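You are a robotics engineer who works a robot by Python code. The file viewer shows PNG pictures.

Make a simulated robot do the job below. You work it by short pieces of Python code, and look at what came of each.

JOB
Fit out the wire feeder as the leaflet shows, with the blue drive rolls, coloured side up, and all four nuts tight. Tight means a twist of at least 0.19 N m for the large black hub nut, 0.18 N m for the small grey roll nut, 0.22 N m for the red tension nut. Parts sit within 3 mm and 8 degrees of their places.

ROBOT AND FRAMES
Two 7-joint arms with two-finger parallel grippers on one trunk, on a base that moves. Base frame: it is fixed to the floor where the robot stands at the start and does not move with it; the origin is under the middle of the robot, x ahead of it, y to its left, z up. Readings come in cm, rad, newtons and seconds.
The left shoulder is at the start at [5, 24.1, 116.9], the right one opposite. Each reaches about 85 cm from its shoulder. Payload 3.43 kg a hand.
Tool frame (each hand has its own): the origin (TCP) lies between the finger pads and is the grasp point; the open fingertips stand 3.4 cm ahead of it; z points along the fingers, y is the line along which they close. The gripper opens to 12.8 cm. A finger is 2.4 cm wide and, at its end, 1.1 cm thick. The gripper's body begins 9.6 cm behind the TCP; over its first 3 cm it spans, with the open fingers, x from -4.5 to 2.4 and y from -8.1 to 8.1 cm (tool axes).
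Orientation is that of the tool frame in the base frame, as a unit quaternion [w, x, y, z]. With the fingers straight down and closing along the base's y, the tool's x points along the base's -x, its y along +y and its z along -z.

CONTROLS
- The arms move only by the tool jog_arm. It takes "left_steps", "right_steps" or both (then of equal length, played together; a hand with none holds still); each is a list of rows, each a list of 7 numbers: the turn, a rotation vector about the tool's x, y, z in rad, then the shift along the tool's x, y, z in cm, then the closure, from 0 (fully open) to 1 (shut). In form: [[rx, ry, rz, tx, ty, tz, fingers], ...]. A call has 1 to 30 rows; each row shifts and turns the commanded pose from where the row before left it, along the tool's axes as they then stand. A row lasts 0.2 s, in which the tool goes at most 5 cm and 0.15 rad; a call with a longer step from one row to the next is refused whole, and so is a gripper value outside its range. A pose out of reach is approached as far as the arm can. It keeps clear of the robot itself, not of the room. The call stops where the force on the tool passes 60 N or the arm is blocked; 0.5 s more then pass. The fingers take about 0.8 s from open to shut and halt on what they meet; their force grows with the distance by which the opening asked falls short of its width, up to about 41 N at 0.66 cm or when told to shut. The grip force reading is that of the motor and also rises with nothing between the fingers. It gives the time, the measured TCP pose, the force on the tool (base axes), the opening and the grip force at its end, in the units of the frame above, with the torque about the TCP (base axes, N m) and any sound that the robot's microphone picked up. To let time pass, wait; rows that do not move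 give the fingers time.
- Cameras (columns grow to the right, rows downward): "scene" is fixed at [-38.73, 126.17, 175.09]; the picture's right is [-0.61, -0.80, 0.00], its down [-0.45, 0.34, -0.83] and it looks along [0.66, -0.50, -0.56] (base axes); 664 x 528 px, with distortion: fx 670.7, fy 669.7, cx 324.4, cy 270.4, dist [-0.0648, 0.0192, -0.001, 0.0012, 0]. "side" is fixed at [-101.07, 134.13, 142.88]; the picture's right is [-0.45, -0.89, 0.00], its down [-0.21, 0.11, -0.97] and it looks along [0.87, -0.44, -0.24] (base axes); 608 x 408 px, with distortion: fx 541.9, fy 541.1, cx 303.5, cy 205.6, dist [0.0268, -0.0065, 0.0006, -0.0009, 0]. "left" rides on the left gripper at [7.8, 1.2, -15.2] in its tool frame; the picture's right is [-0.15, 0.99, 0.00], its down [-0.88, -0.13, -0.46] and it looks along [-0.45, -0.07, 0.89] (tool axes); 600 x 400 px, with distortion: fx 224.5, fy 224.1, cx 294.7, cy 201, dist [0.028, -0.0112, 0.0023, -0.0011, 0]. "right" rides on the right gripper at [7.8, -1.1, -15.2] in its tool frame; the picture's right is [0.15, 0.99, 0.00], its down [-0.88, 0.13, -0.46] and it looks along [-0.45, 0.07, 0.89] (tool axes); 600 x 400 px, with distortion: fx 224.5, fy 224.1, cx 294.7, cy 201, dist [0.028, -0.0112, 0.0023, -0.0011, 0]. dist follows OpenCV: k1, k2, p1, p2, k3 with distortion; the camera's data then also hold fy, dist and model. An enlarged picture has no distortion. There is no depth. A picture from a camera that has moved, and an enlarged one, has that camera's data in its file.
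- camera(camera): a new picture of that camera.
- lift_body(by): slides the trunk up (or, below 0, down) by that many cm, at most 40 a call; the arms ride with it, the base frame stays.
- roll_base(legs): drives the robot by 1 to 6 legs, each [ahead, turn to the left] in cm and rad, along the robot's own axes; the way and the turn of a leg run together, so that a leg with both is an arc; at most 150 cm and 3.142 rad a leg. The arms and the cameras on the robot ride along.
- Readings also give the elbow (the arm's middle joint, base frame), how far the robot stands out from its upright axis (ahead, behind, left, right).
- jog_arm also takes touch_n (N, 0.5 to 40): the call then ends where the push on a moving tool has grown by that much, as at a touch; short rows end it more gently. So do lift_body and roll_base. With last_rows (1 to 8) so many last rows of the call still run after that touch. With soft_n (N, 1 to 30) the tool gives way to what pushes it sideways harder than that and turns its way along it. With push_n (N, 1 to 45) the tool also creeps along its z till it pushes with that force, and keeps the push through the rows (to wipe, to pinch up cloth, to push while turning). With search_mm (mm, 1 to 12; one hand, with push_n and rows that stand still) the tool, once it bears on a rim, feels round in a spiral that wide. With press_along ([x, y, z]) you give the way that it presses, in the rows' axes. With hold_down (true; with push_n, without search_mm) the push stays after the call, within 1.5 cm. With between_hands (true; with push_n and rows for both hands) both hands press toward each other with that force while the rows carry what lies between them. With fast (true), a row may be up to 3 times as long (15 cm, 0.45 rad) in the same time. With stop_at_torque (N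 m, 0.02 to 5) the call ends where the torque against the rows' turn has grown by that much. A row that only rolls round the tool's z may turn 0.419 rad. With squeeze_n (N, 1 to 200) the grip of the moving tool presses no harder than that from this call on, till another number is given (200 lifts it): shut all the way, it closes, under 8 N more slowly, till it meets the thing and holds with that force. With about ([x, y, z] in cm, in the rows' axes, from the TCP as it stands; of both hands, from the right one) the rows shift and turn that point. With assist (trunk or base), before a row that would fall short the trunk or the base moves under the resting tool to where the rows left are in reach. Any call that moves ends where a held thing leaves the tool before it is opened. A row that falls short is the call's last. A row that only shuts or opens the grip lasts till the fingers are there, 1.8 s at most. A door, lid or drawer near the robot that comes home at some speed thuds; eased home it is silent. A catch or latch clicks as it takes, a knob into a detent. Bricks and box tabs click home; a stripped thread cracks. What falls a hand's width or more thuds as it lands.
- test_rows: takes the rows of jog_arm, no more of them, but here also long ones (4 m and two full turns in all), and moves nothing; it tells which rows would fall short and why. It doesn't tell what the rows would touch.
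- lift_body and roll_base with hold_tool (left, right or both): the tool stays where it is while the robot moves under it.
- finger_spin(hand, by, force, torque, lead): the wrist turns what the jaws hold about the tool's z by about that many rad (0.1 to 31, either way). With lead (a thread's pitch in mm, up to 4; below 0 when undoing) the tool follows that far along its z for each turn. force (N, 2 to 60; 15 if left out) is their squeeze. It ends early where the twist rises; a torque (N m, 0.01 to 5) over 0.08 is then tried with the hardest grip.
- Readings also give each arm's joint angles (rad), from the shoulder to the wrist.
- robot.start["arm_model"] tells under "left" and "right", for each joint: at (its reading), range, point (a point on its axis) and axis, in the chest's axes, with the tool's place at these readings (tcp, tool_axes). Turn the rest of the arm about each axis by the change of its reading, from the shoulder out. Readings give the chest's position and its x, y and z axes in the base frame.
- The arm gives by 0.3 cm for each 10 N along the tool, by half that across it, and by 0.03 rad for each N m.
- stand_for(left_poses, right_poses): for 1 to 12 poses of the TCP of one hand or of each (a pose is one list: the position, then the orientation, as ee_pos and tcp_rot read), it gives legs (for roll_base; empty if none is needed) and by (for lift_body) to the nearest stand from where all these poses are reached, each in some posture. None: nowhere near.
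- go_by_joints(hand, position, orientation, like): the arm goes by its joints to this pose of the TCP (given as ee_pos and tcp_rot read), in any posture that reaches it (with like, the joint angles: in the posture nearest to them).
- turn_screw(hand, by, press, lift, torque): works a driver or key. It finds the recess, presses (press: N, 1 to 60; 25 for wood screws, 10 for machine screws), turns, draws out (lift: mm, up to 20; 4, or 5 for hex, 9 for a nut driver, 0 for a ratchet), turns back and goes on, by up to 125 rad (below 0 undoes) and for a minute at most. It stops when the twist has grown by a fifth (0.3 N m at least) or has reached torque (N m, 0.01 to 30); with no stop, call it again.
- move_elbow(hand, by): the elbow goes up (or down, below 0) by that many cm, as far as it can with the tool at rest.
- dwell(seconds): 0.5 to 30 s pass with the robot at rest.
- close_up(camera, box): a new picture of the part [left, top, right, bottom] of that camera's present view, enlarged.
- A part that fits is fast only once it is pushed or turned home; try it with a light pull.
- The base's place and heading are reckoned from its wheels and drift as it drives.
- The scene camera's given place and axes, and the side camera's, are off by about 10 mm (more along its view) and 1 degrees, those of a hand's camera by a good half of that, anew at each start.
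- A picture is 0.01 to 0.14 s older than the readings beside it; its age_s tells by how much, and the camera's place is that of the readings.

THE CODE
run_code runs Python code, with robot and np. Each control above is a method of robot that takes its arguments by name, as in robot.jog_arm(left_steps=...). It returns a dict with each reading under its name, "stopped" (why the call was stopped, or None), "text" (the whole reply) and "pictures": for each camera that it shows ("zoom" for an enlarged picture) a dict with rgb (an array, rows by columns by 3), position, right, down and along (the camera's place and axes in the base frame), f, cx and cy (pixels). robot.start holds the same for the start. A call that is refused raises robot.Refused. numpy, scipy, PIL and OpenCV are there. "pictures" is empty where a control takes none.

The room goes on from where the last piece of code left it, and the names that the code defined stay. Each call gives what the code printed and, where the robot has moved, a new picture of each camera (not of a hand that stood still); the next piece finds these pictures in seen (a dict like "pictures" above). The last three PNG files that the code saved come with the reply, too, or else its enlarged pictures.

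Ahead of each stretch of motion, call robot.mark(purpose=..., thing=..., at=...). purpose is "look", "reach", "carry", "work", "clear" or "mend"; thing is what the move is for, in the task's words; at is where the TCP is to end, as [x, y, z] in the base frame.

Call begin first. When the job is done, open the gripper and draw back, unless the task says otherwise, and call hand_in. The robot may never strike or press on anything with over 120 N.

Request:
begin()

```text
The code runs in /workdir/runs/start0.
clock: 0.0
left_ee_pos: [25.34, 27.42, 120.54]
left_tcp_rot: [0.0, 0.0, 1.0, 0.0]
left_force: [-0.1, -0.8, 0.7]
left_wrist_torque: [-0.04, 0.0, -0.01]
left_gripper_width: 12.81
left_finger_force: 0.1
left_joint angles: [0.141, 2.262, 0.6, 2.093, -0.59, 1.731, -2.358]
left_elbow: [3.75, 47.23, 137.57]
right_ee_pos: [37.2, 1.95, 120.07]
right_tcp_rot: [0.0, 0.0, 1.0, -0.001]
right_force: [-0.6, -0.3, 0.4]
right_wrist_torque: [-0.04, 0.01, 0.05]
right_gripper_width: 12.8
right_finger_force: 0.0
right_joint angles: [2.215, 0.126, -1.503, 1.395, -0.953, 1.803, -1.775]
right_elbow: [29.57, -25.88, 135.53]
trunk travel left (down, up): [-34.0, 6.1]
robot x, y, heading: [-0.47, -0.03, 0.005]
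stands out: [41.7, 28.0, 54.7, 31.8]
chest position: [-0.07, -0.0, 116.83]
chest axes: [[1.0, 0.0, 0.0], [0.0, 1.0, 0.0], [0.0, 0.0, 1.0]]
at 0 s; pictures: scene, right, left, side
```

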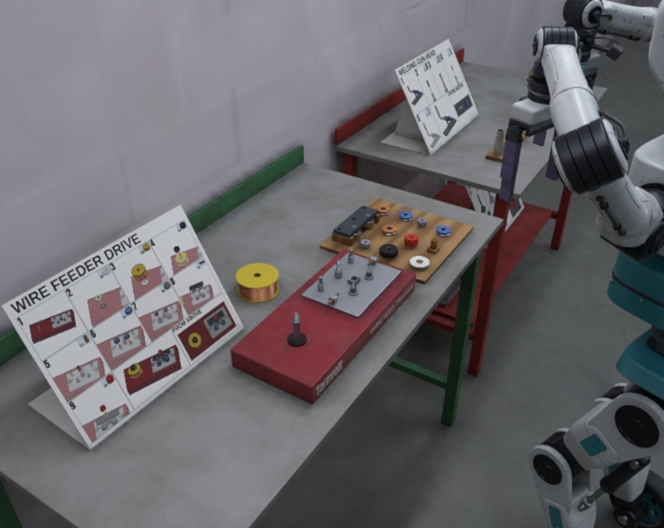

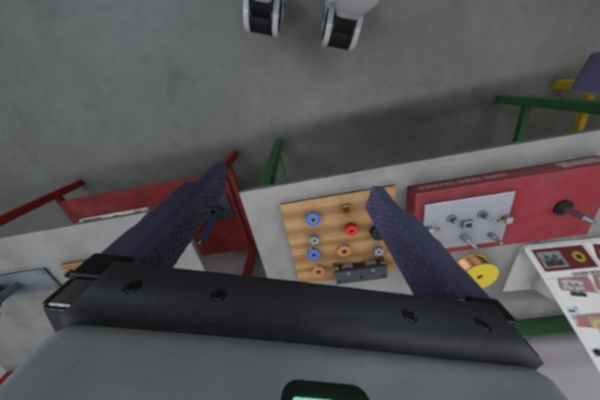

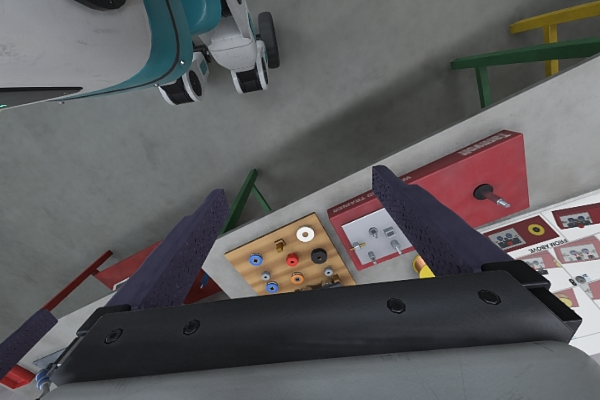

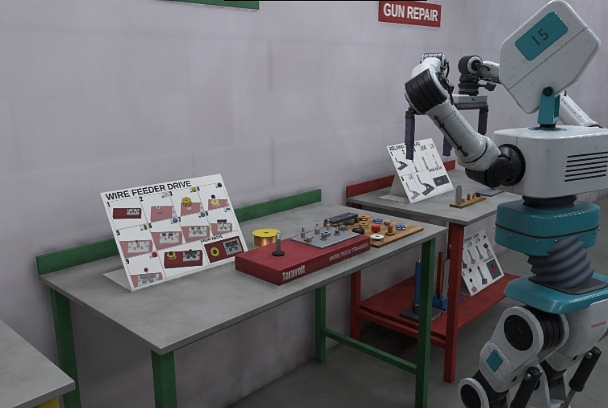

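```python
from PIL import Image
import os
print(robot.start.keys())
print(robot.start['arm_model'])
r=robot.close_up(camera="scene", box=[0,195,250,455])
z=r['pictures']['zoom']; print(z['rgb'].shape, {k:v for k,v in z.items() if k!='rgb'})
print(r['text'])
r=robot.close_up(camera="side", box=[95,165,255,295])
r=robot.close_up(camera="scene", box=[300,180,480,330])
```

```text
dict_keys(['stopped', 'text', 'clock', 'left_ee_pos', 'left_tcp_rot', 'left_force', 'left_wrist_torque', 'left_gripper_width', 'left_finger_force', 'left_joint angles', 'left_elbow', 'right_ee_pos', 'right_tcp_rot', 'right_force', 'right_wrist_torque', 'right_gripper_width', 'right_finger_force', 'right_joint angles', 'right_elbow', 'trunk travel left (down, up)', 'robot x, y, heading', 'stands out', 'chest position', 'chest axes', 'pictures', 'arm_model'])
{'left': {'at': [0.1419, 2.26195, 0.60074, 2.09248, -0.59027, 1.73172, -2.35829], 'range': [[-1.15192, 2.96706], [-0.40143, 2.56563], [-2.56563, 2.56563], [0.03491, 2.51327], [-2.86234, 2.86234], [-2.00713, 2.00713], [-3.00197, 3.00197]], 'point': [[5.0, 17.67, 0.0], [5.0, 24.11, 0.0], [4.16, 31.28, 5.87], [3.72, 47.28, 20.66], [11.03, 41.57, 23.84], [25.3, 27.36, 27.11], [25.3, 27.36, 21.61]], 'axis': [[0.0, -1.0, 0.0], [0.99, 0.0, 0.1414], [0.0901, -0.7705, -0.6311], [0.6495, 0.5258, -0.5492], [-0.6995, 0.6964, -0.1604], [0.7055, 0.7087, 0.0002], [-0.0003, 0.0, 1.0]], 'slides': [False, False, False, False, False, False, False], 'tcp': [25.3, 27.36, 3.51], 'tool_axes': [[-1.0, -0.0002, -0.0003], [-0.0002, 1.0, 0.0], [0.0003, 0.0, -1.0]]}, 'right': {'at': [2.21517, 0.12601, -1.50325, 1.39504, -0.9526, 1.80275, -1.77535], 'range': [[-1.15192, 2.96706], [-0.40143, 2.56563], [-2.56563, 2.56563], [0.03491, 2.51327], [-2.86234, 2.86234], [-2.00713,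 2.00713], [-3.00197, 3.00197]], 'point': [[5.0, -17.68, 0.0], [5.0, -24.12, 0.0], [12.38, -25.28, 5.54], [29.71, -26.03, 18.73], [33.14, -17.48, 22.08], [37.17, 1.95, 26.8], [37.18, 1.96, 21.3]], 'axis': [[0.0, -1.0, 0.0], [0.6007, 0.0, -0.7995], [0.7932, -0.1257, 0.5959], [-0.6061, -0.0669, 0.7926], [0.1975, 0.9526, 0.2315], [-0.9792, 0.2031, -0.0004], [0.0007, 0.0015, -1.0]], 'slides': [False, False, False, False, False, False, False], 'tcp': [37.19, 1.99, 3.2], 'tool_axes': [[-1.0, -0.0001, -0.0007], [-0.0001, 1.0, 0.0015], [0.0007, 0.0015, -1.0]]}}
(524, 664, 3) {'position': array([-38.73, 126.17, 175.09]), 'right': array([-0.6057, -0.7957,  0.    ]), 'down': array([-0.4464,  0.3398, -0.8278]), 'along': array([ 0.6587, -0.5014, -0.561 ]), 'f': 1321.8, 'cx': 695.5, 'cy': 150.9, 'age_s': 0.047}
1.97 times; it has an f, cx and cy of its own
at 0 s; pictures: 002_zoom.png, 003_zoom.png, 004_zoom.png
```

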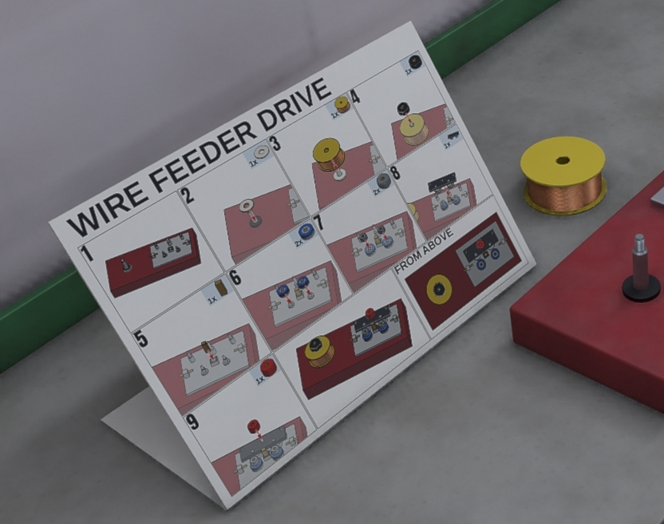

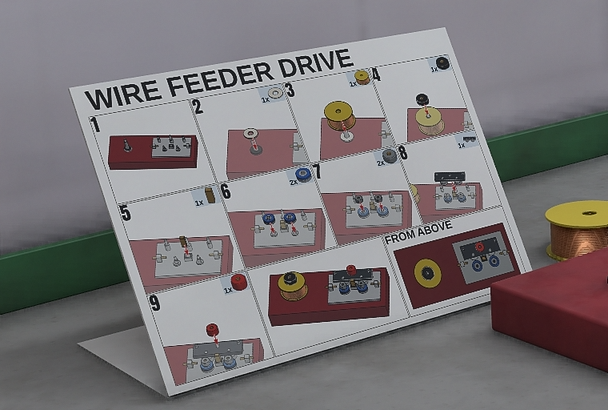

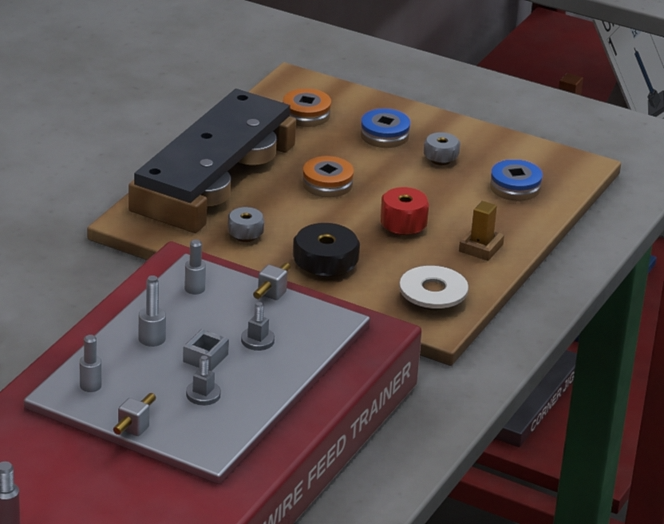

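```python
import cv2
def zoom(cam, box, name=None, scale=1):
    r=robot.close_up(camera=cam, box=[float(b) if not isinstance(b,int) else b for b in box])
    z=r['pictures']['zoom']
    if name:
        im=Image.fromarray(z['rgb'])
        if scale!=1: im=im.resize((int(im.width*scale),int(im.height*scale)),Image.LANCZOS)
        im.save(name)
    return z
a=zoom('scene',[70,250,180,337],'a.png',1.6)
b=zoom('scene',[140,215,250,302],'b.png',1.6)
c=zoom('scene',[40,320,150,407],'c.png',1.6)
```

```text
at 0 s; pictures: a.png, b.png, c.png
```

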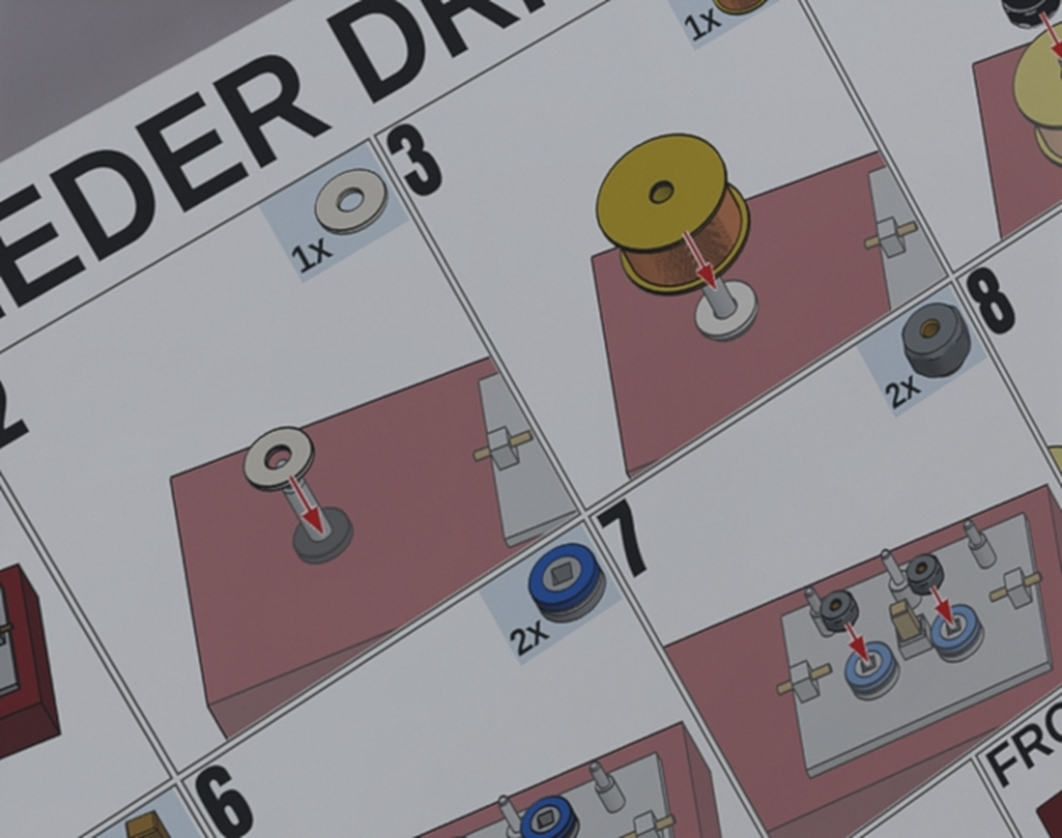

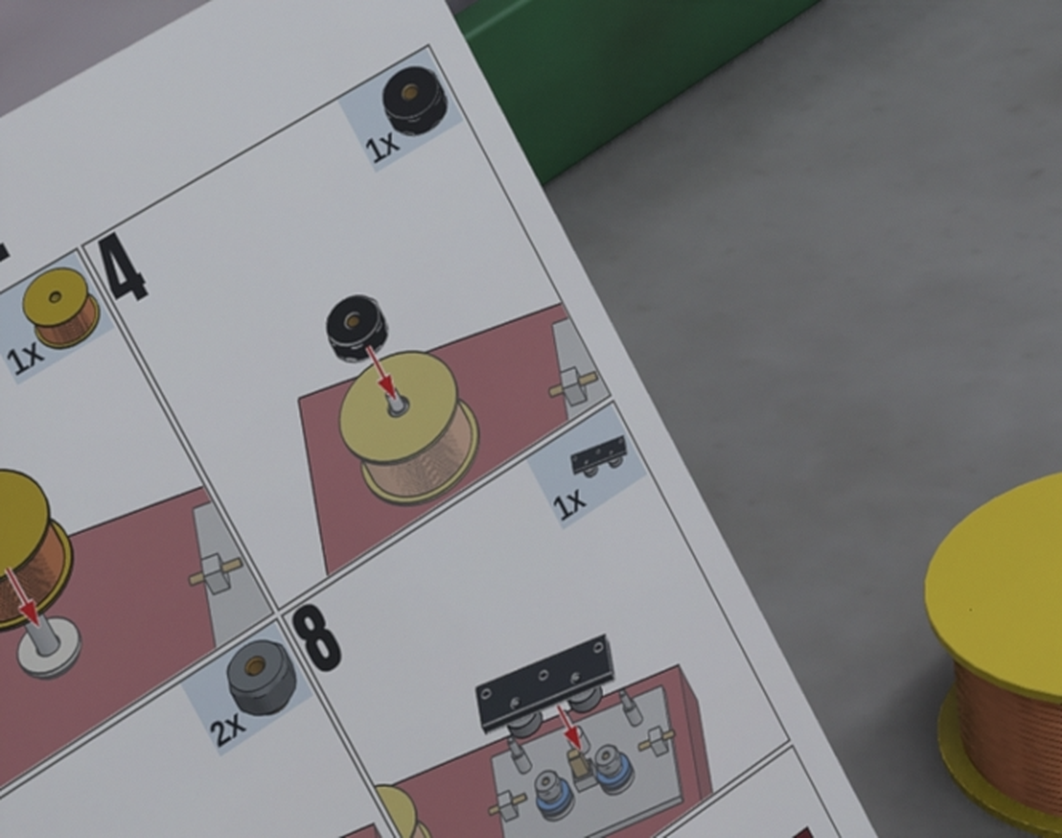

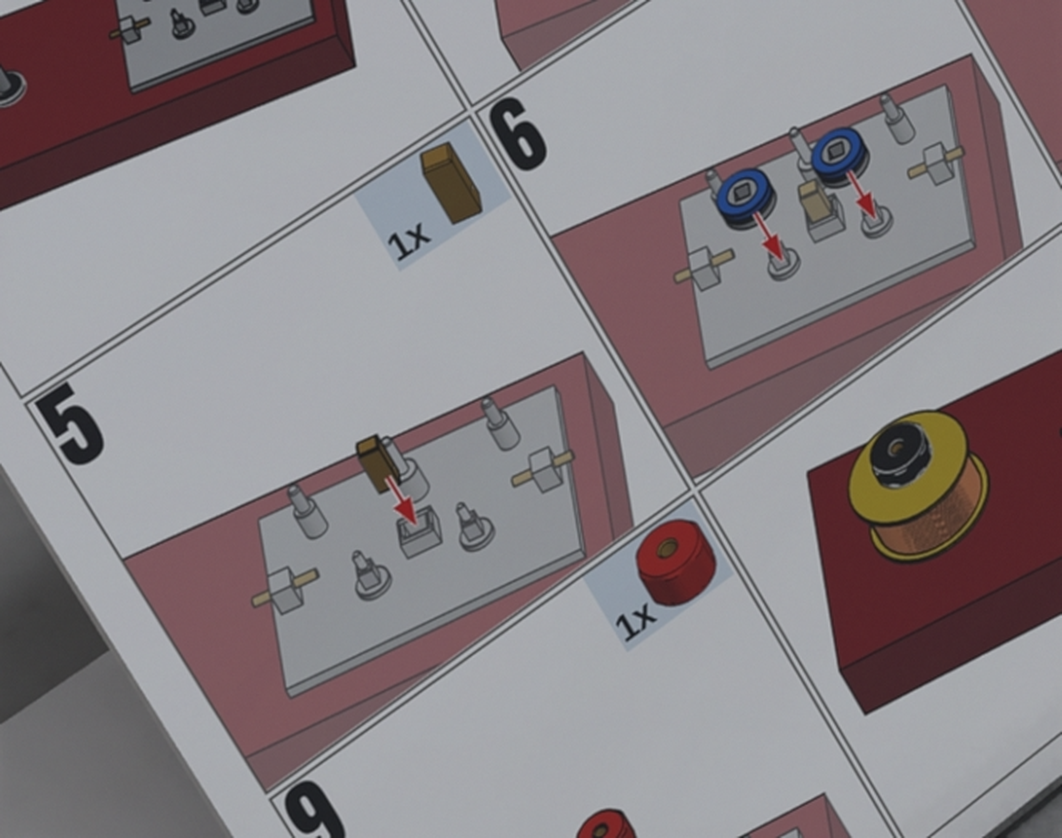

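```python
a=zoom('scene',[125,270,235,357],'a.png',1.6)
b=zoom('scene',[100,325,210,412],'b.png',1.6)
c=zoom('scene',[55,365,165,452],'c.png',1.6)
```

```text
at 0 s; pictures: a.png, b.png, c.png
```

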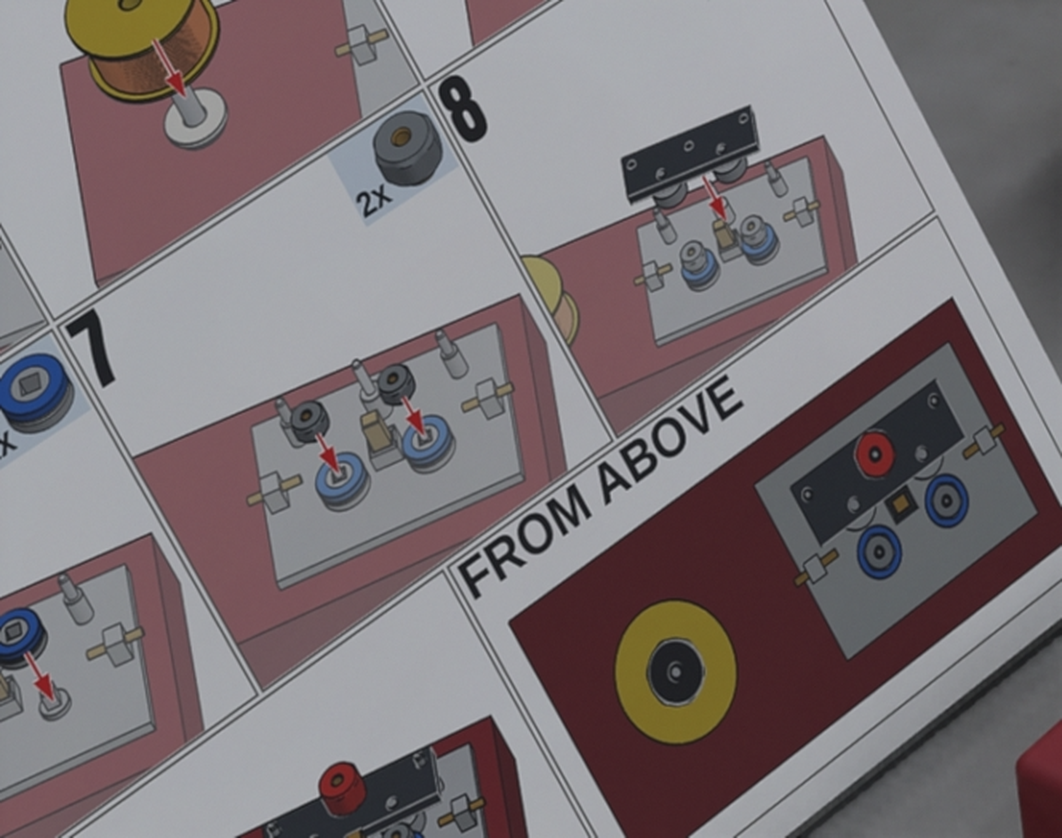

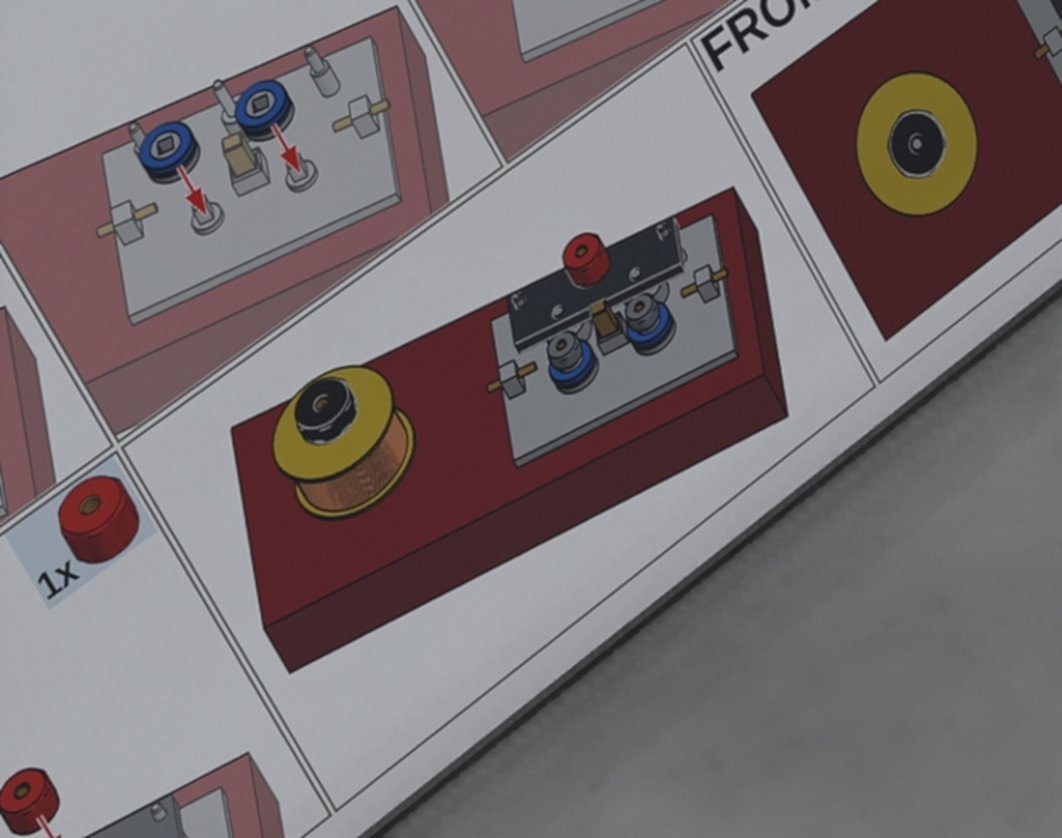

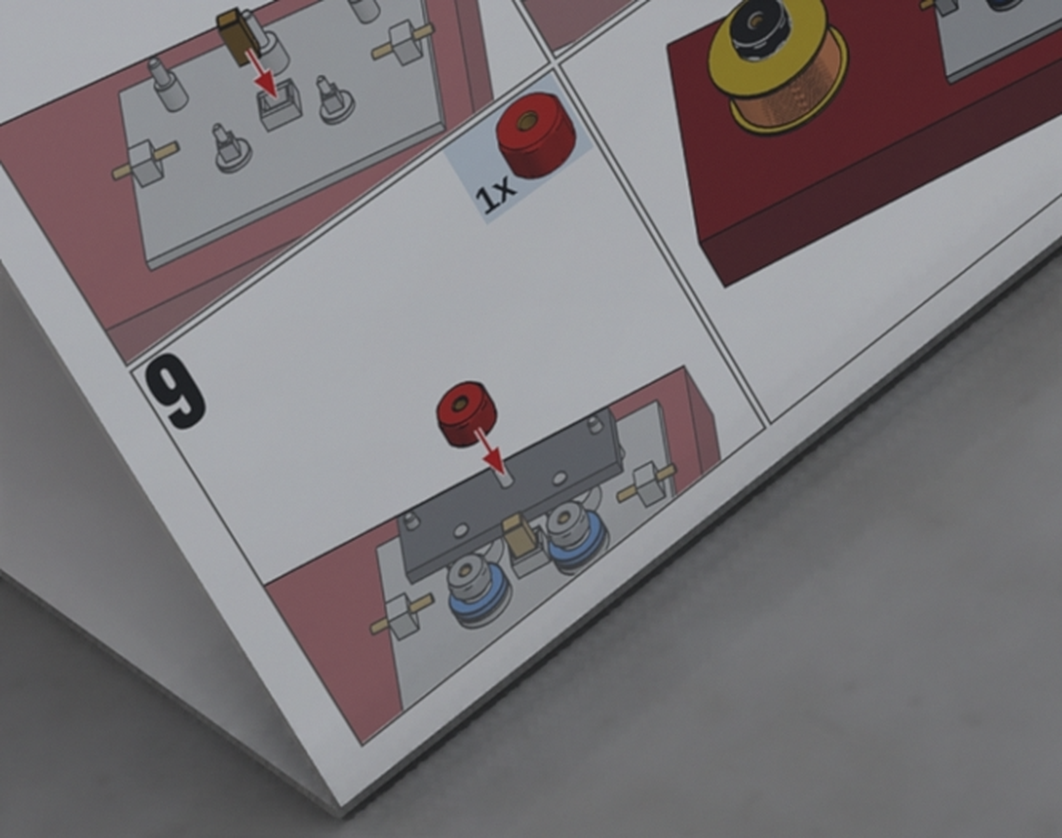

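```python
Z={}
Z['s_tray1']=zoom('scene',[370,190,480,277],'a.png',1.6)
Z['s_tray2']=zoom('scene',[315,185,425,272],'b.png',1.6)
Z['s_plate']=zoom('scene',[297,238,407,325],'c.png',1.6)
for k,z in Z.items(): print(k,z['rgb'].shape,z['f'],z['cx'],z['cy'])
```

```text
s_tray1 (524, 664, 3) 4014.2 -271.6 483.3
s_tray2 (524, 664, 3) 4021.9 57.9 513.8
s_plate (524, 664, 3) 4025.9 165.9 194.9
at 0 s; pictures: a.png, b.png, c.png
```

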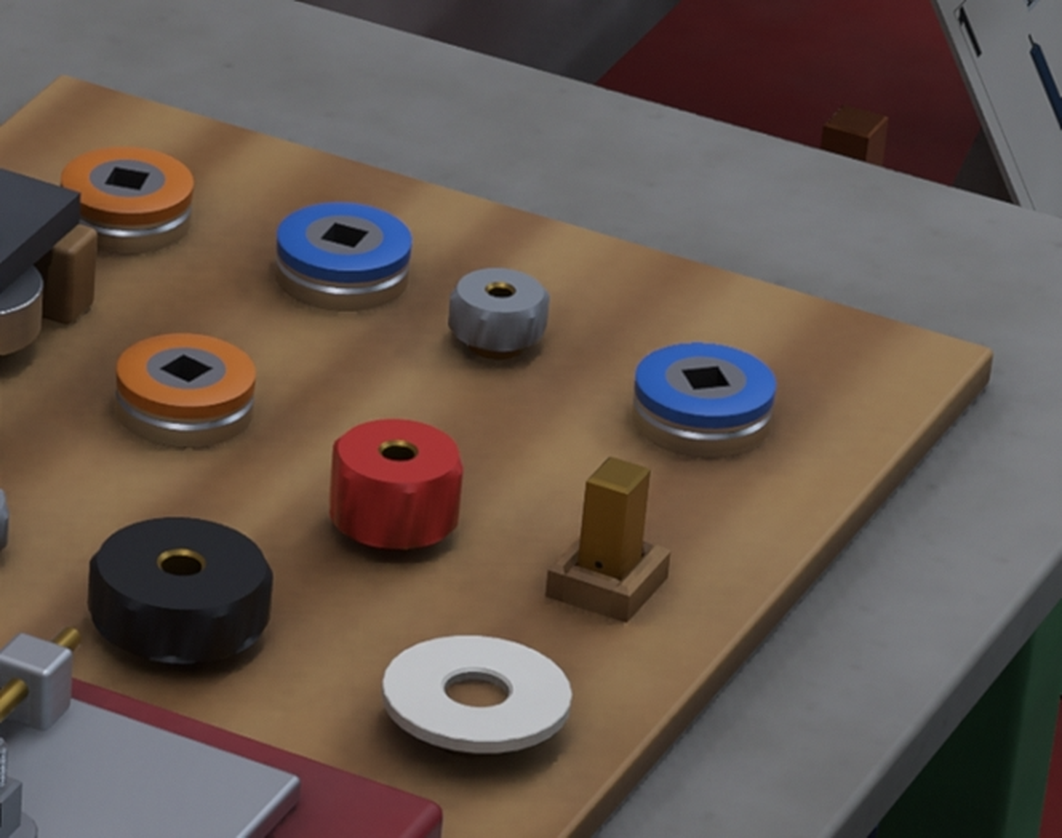

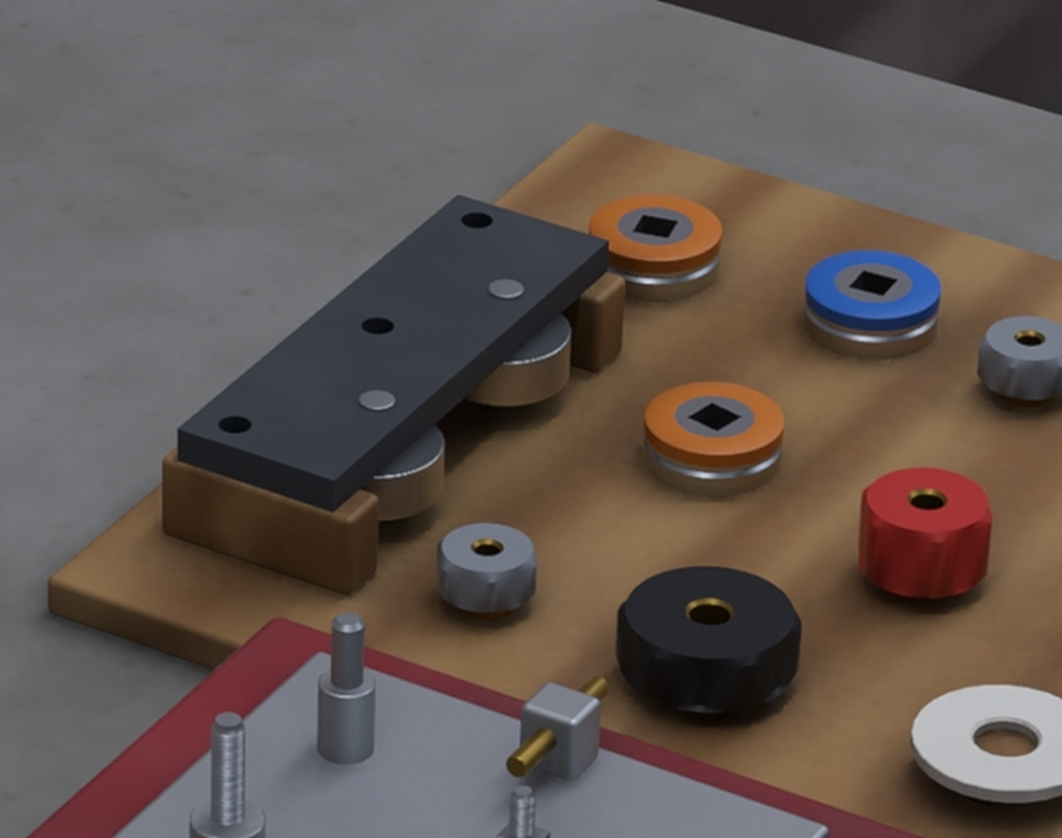

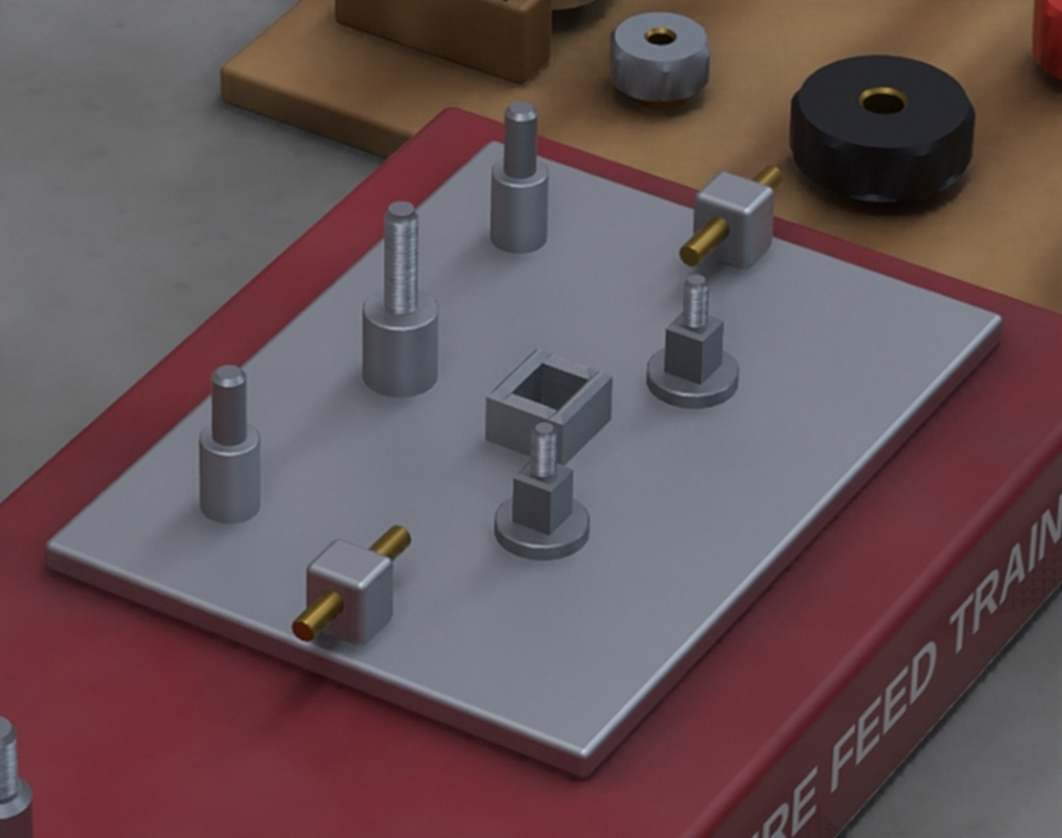

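```python
Z['r_tray']=zoom('right',[260,180,425,290],'a.png',1.8)
Z['r_plate']=zoom('right',[410,160,600,287],'b.png',1.8)
Z['l_tray']=zoom('left',[215,200,365,300],'c.png',1.8)
for k,z in Z.items(): print(k,z['rgb'].shape,z['f'],z['cx'],z['cy'],z['position'],z['right'],z['down'],z['along'])
```

```text
s_tray1 (524, 664, 3) 4014.2 -271.6 483.3 [-38.73 126.17 175.09] [-0.6057 -0.7957  0.    ] [-0.4464  0.3398 -0.8278] [ 0.6587 -0.5014 -0.561 ]
s_tray2 (524, 664, 3) 4021.9 57.9 513.8 [-38.73 126.17 175.09] [-0.6057 -0.7957  0.    ] [-0.4464  0.3398 -0.8278] [ 0.6587 -0.5014 -0.561 ]
s_plate (524, 664, 3) 4025.9 165.9 194.9 [-38.73 126.17 175.09] [-0.6057 -0.7957  0.    ] [-0.4464  0.3398 -0.8278] [ 0.6587 -0.5014 -0.561 ]
r_tray (396, 600, 3) 811.4 128.4 75.9 [ 29.48   0.76 135.24] [-0.1471  0.9891  0.0015] [0.8798 0.1301 0.4573] [ 0.4521  0.0685 -0.8894]
r_plate (396, 600, 3) 701.1 -351.4 130.0 [ 29.48   0.76 135.24] [-0.1471  0.9891  0.0015] [0.8798 0.1301 0.4573] [ 0.4521  0.0685 -0.8894]
l_tray (396, 600, 3) 893.4 318.1 4.2 [ 17.67  28.42 135.58] [ 1.464e-01  9.892e-01 -3.000e-04] [ 0.8809 -0.1304  0.4549] [ 0.4499 -0.0669 -0.8905]
at 0 s; pictures: a.png, b.png, c.png
```

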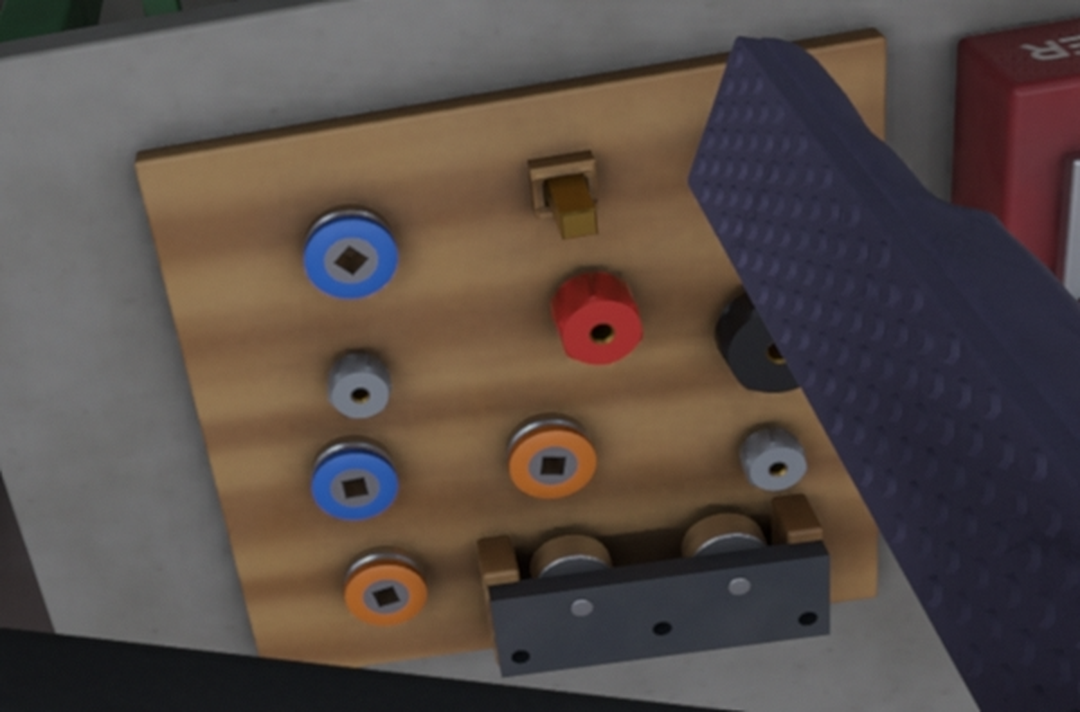

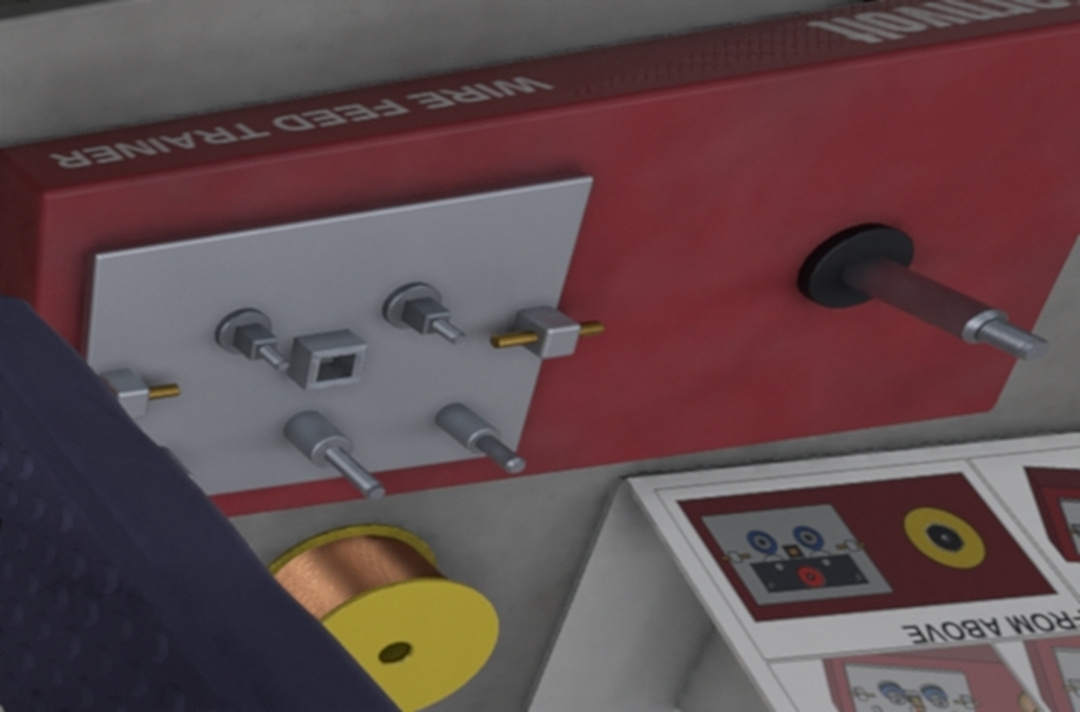

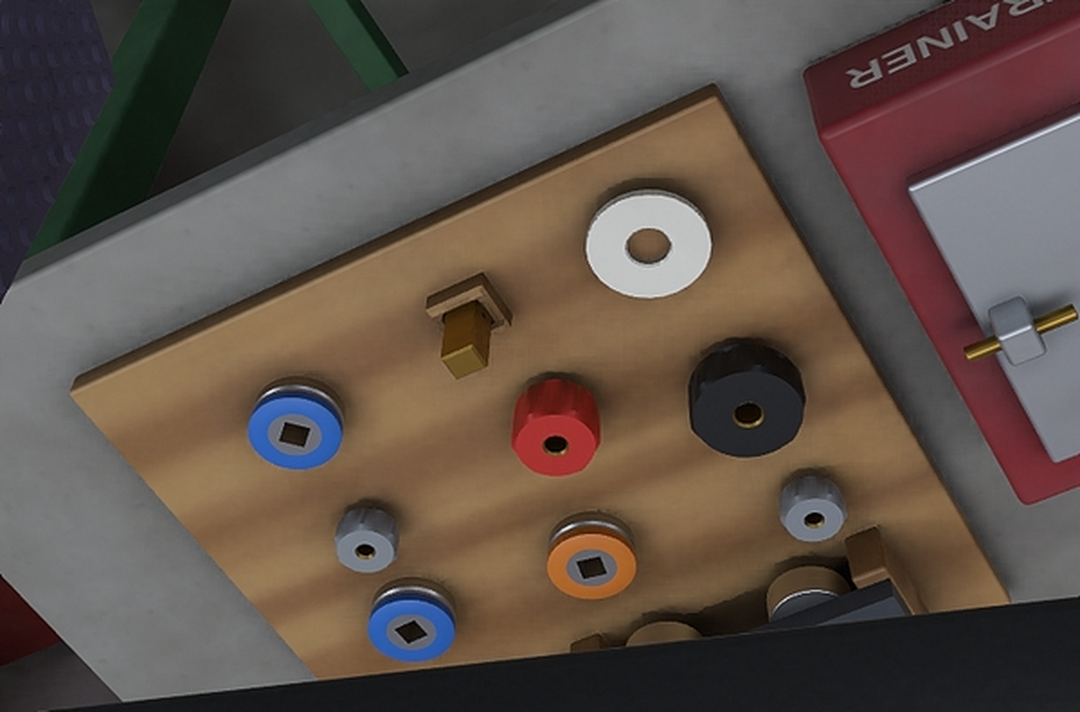

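```python
Z['s_hub']=zoom('scene',[222,258,338,350],'a.png',1.6)
Z['d_plate']=zoom('side',[285,195,386,263],'b.png',1.8)
Z['d_tray']=zoom('side',[328,195,429,263],'c.png',1.8)
```

```text
at 0 s; pictures: a.png, b.png, c.png
```

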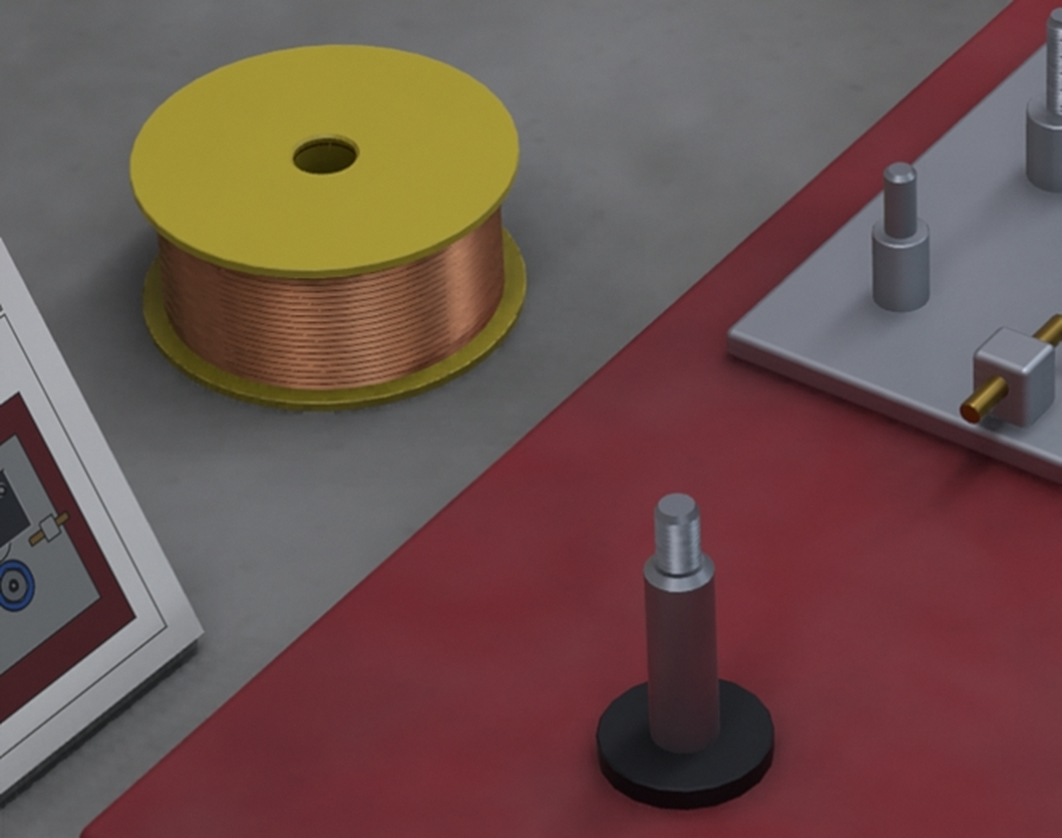

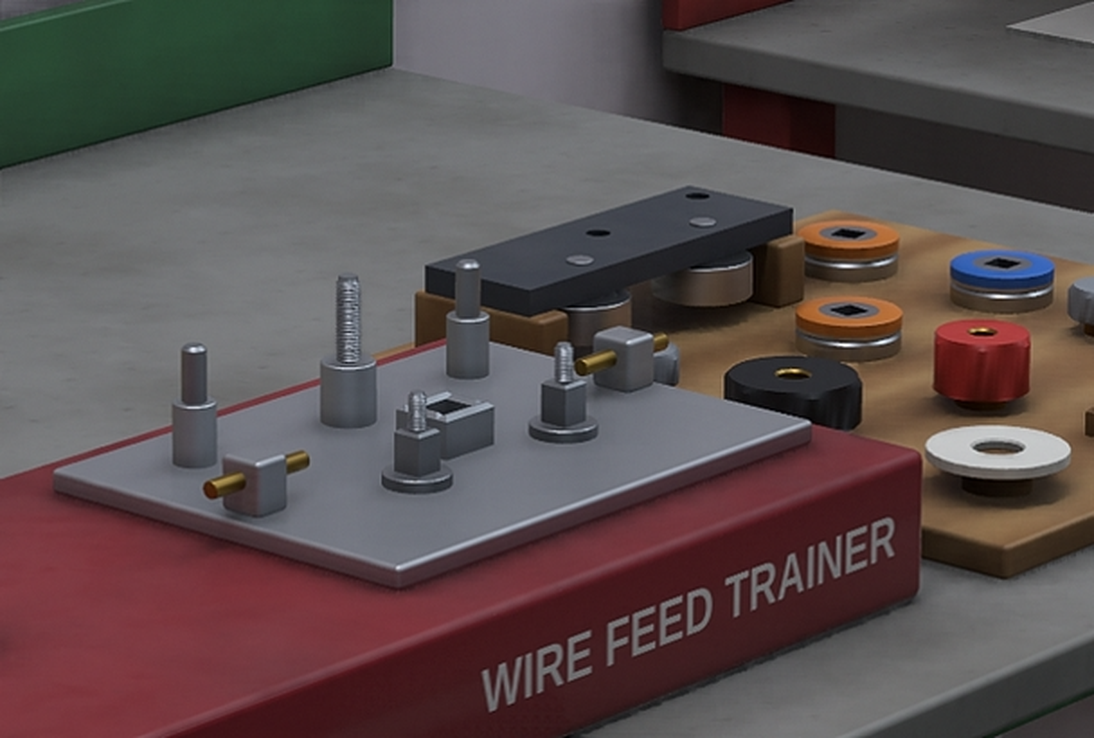

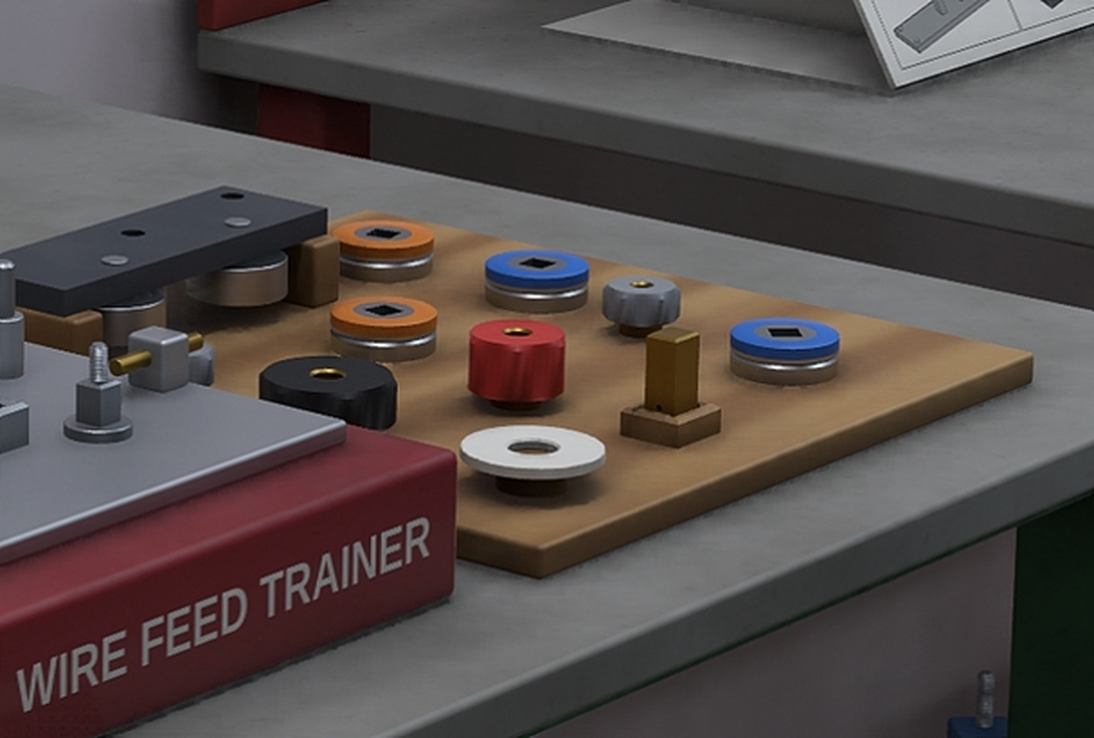

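```python
Z['d_hub']=zoom('side',[228,212,329,280],'a.png',1.8)
Z['l_plate']=zoom('left',[330,200,430,267],'b.png',1.8)
Z['l_hub']=zoom('left',[445,150,545,217],'c.png',1.8)
```

```text
at 0 s; pictures: a.png, b.png, c.png
```

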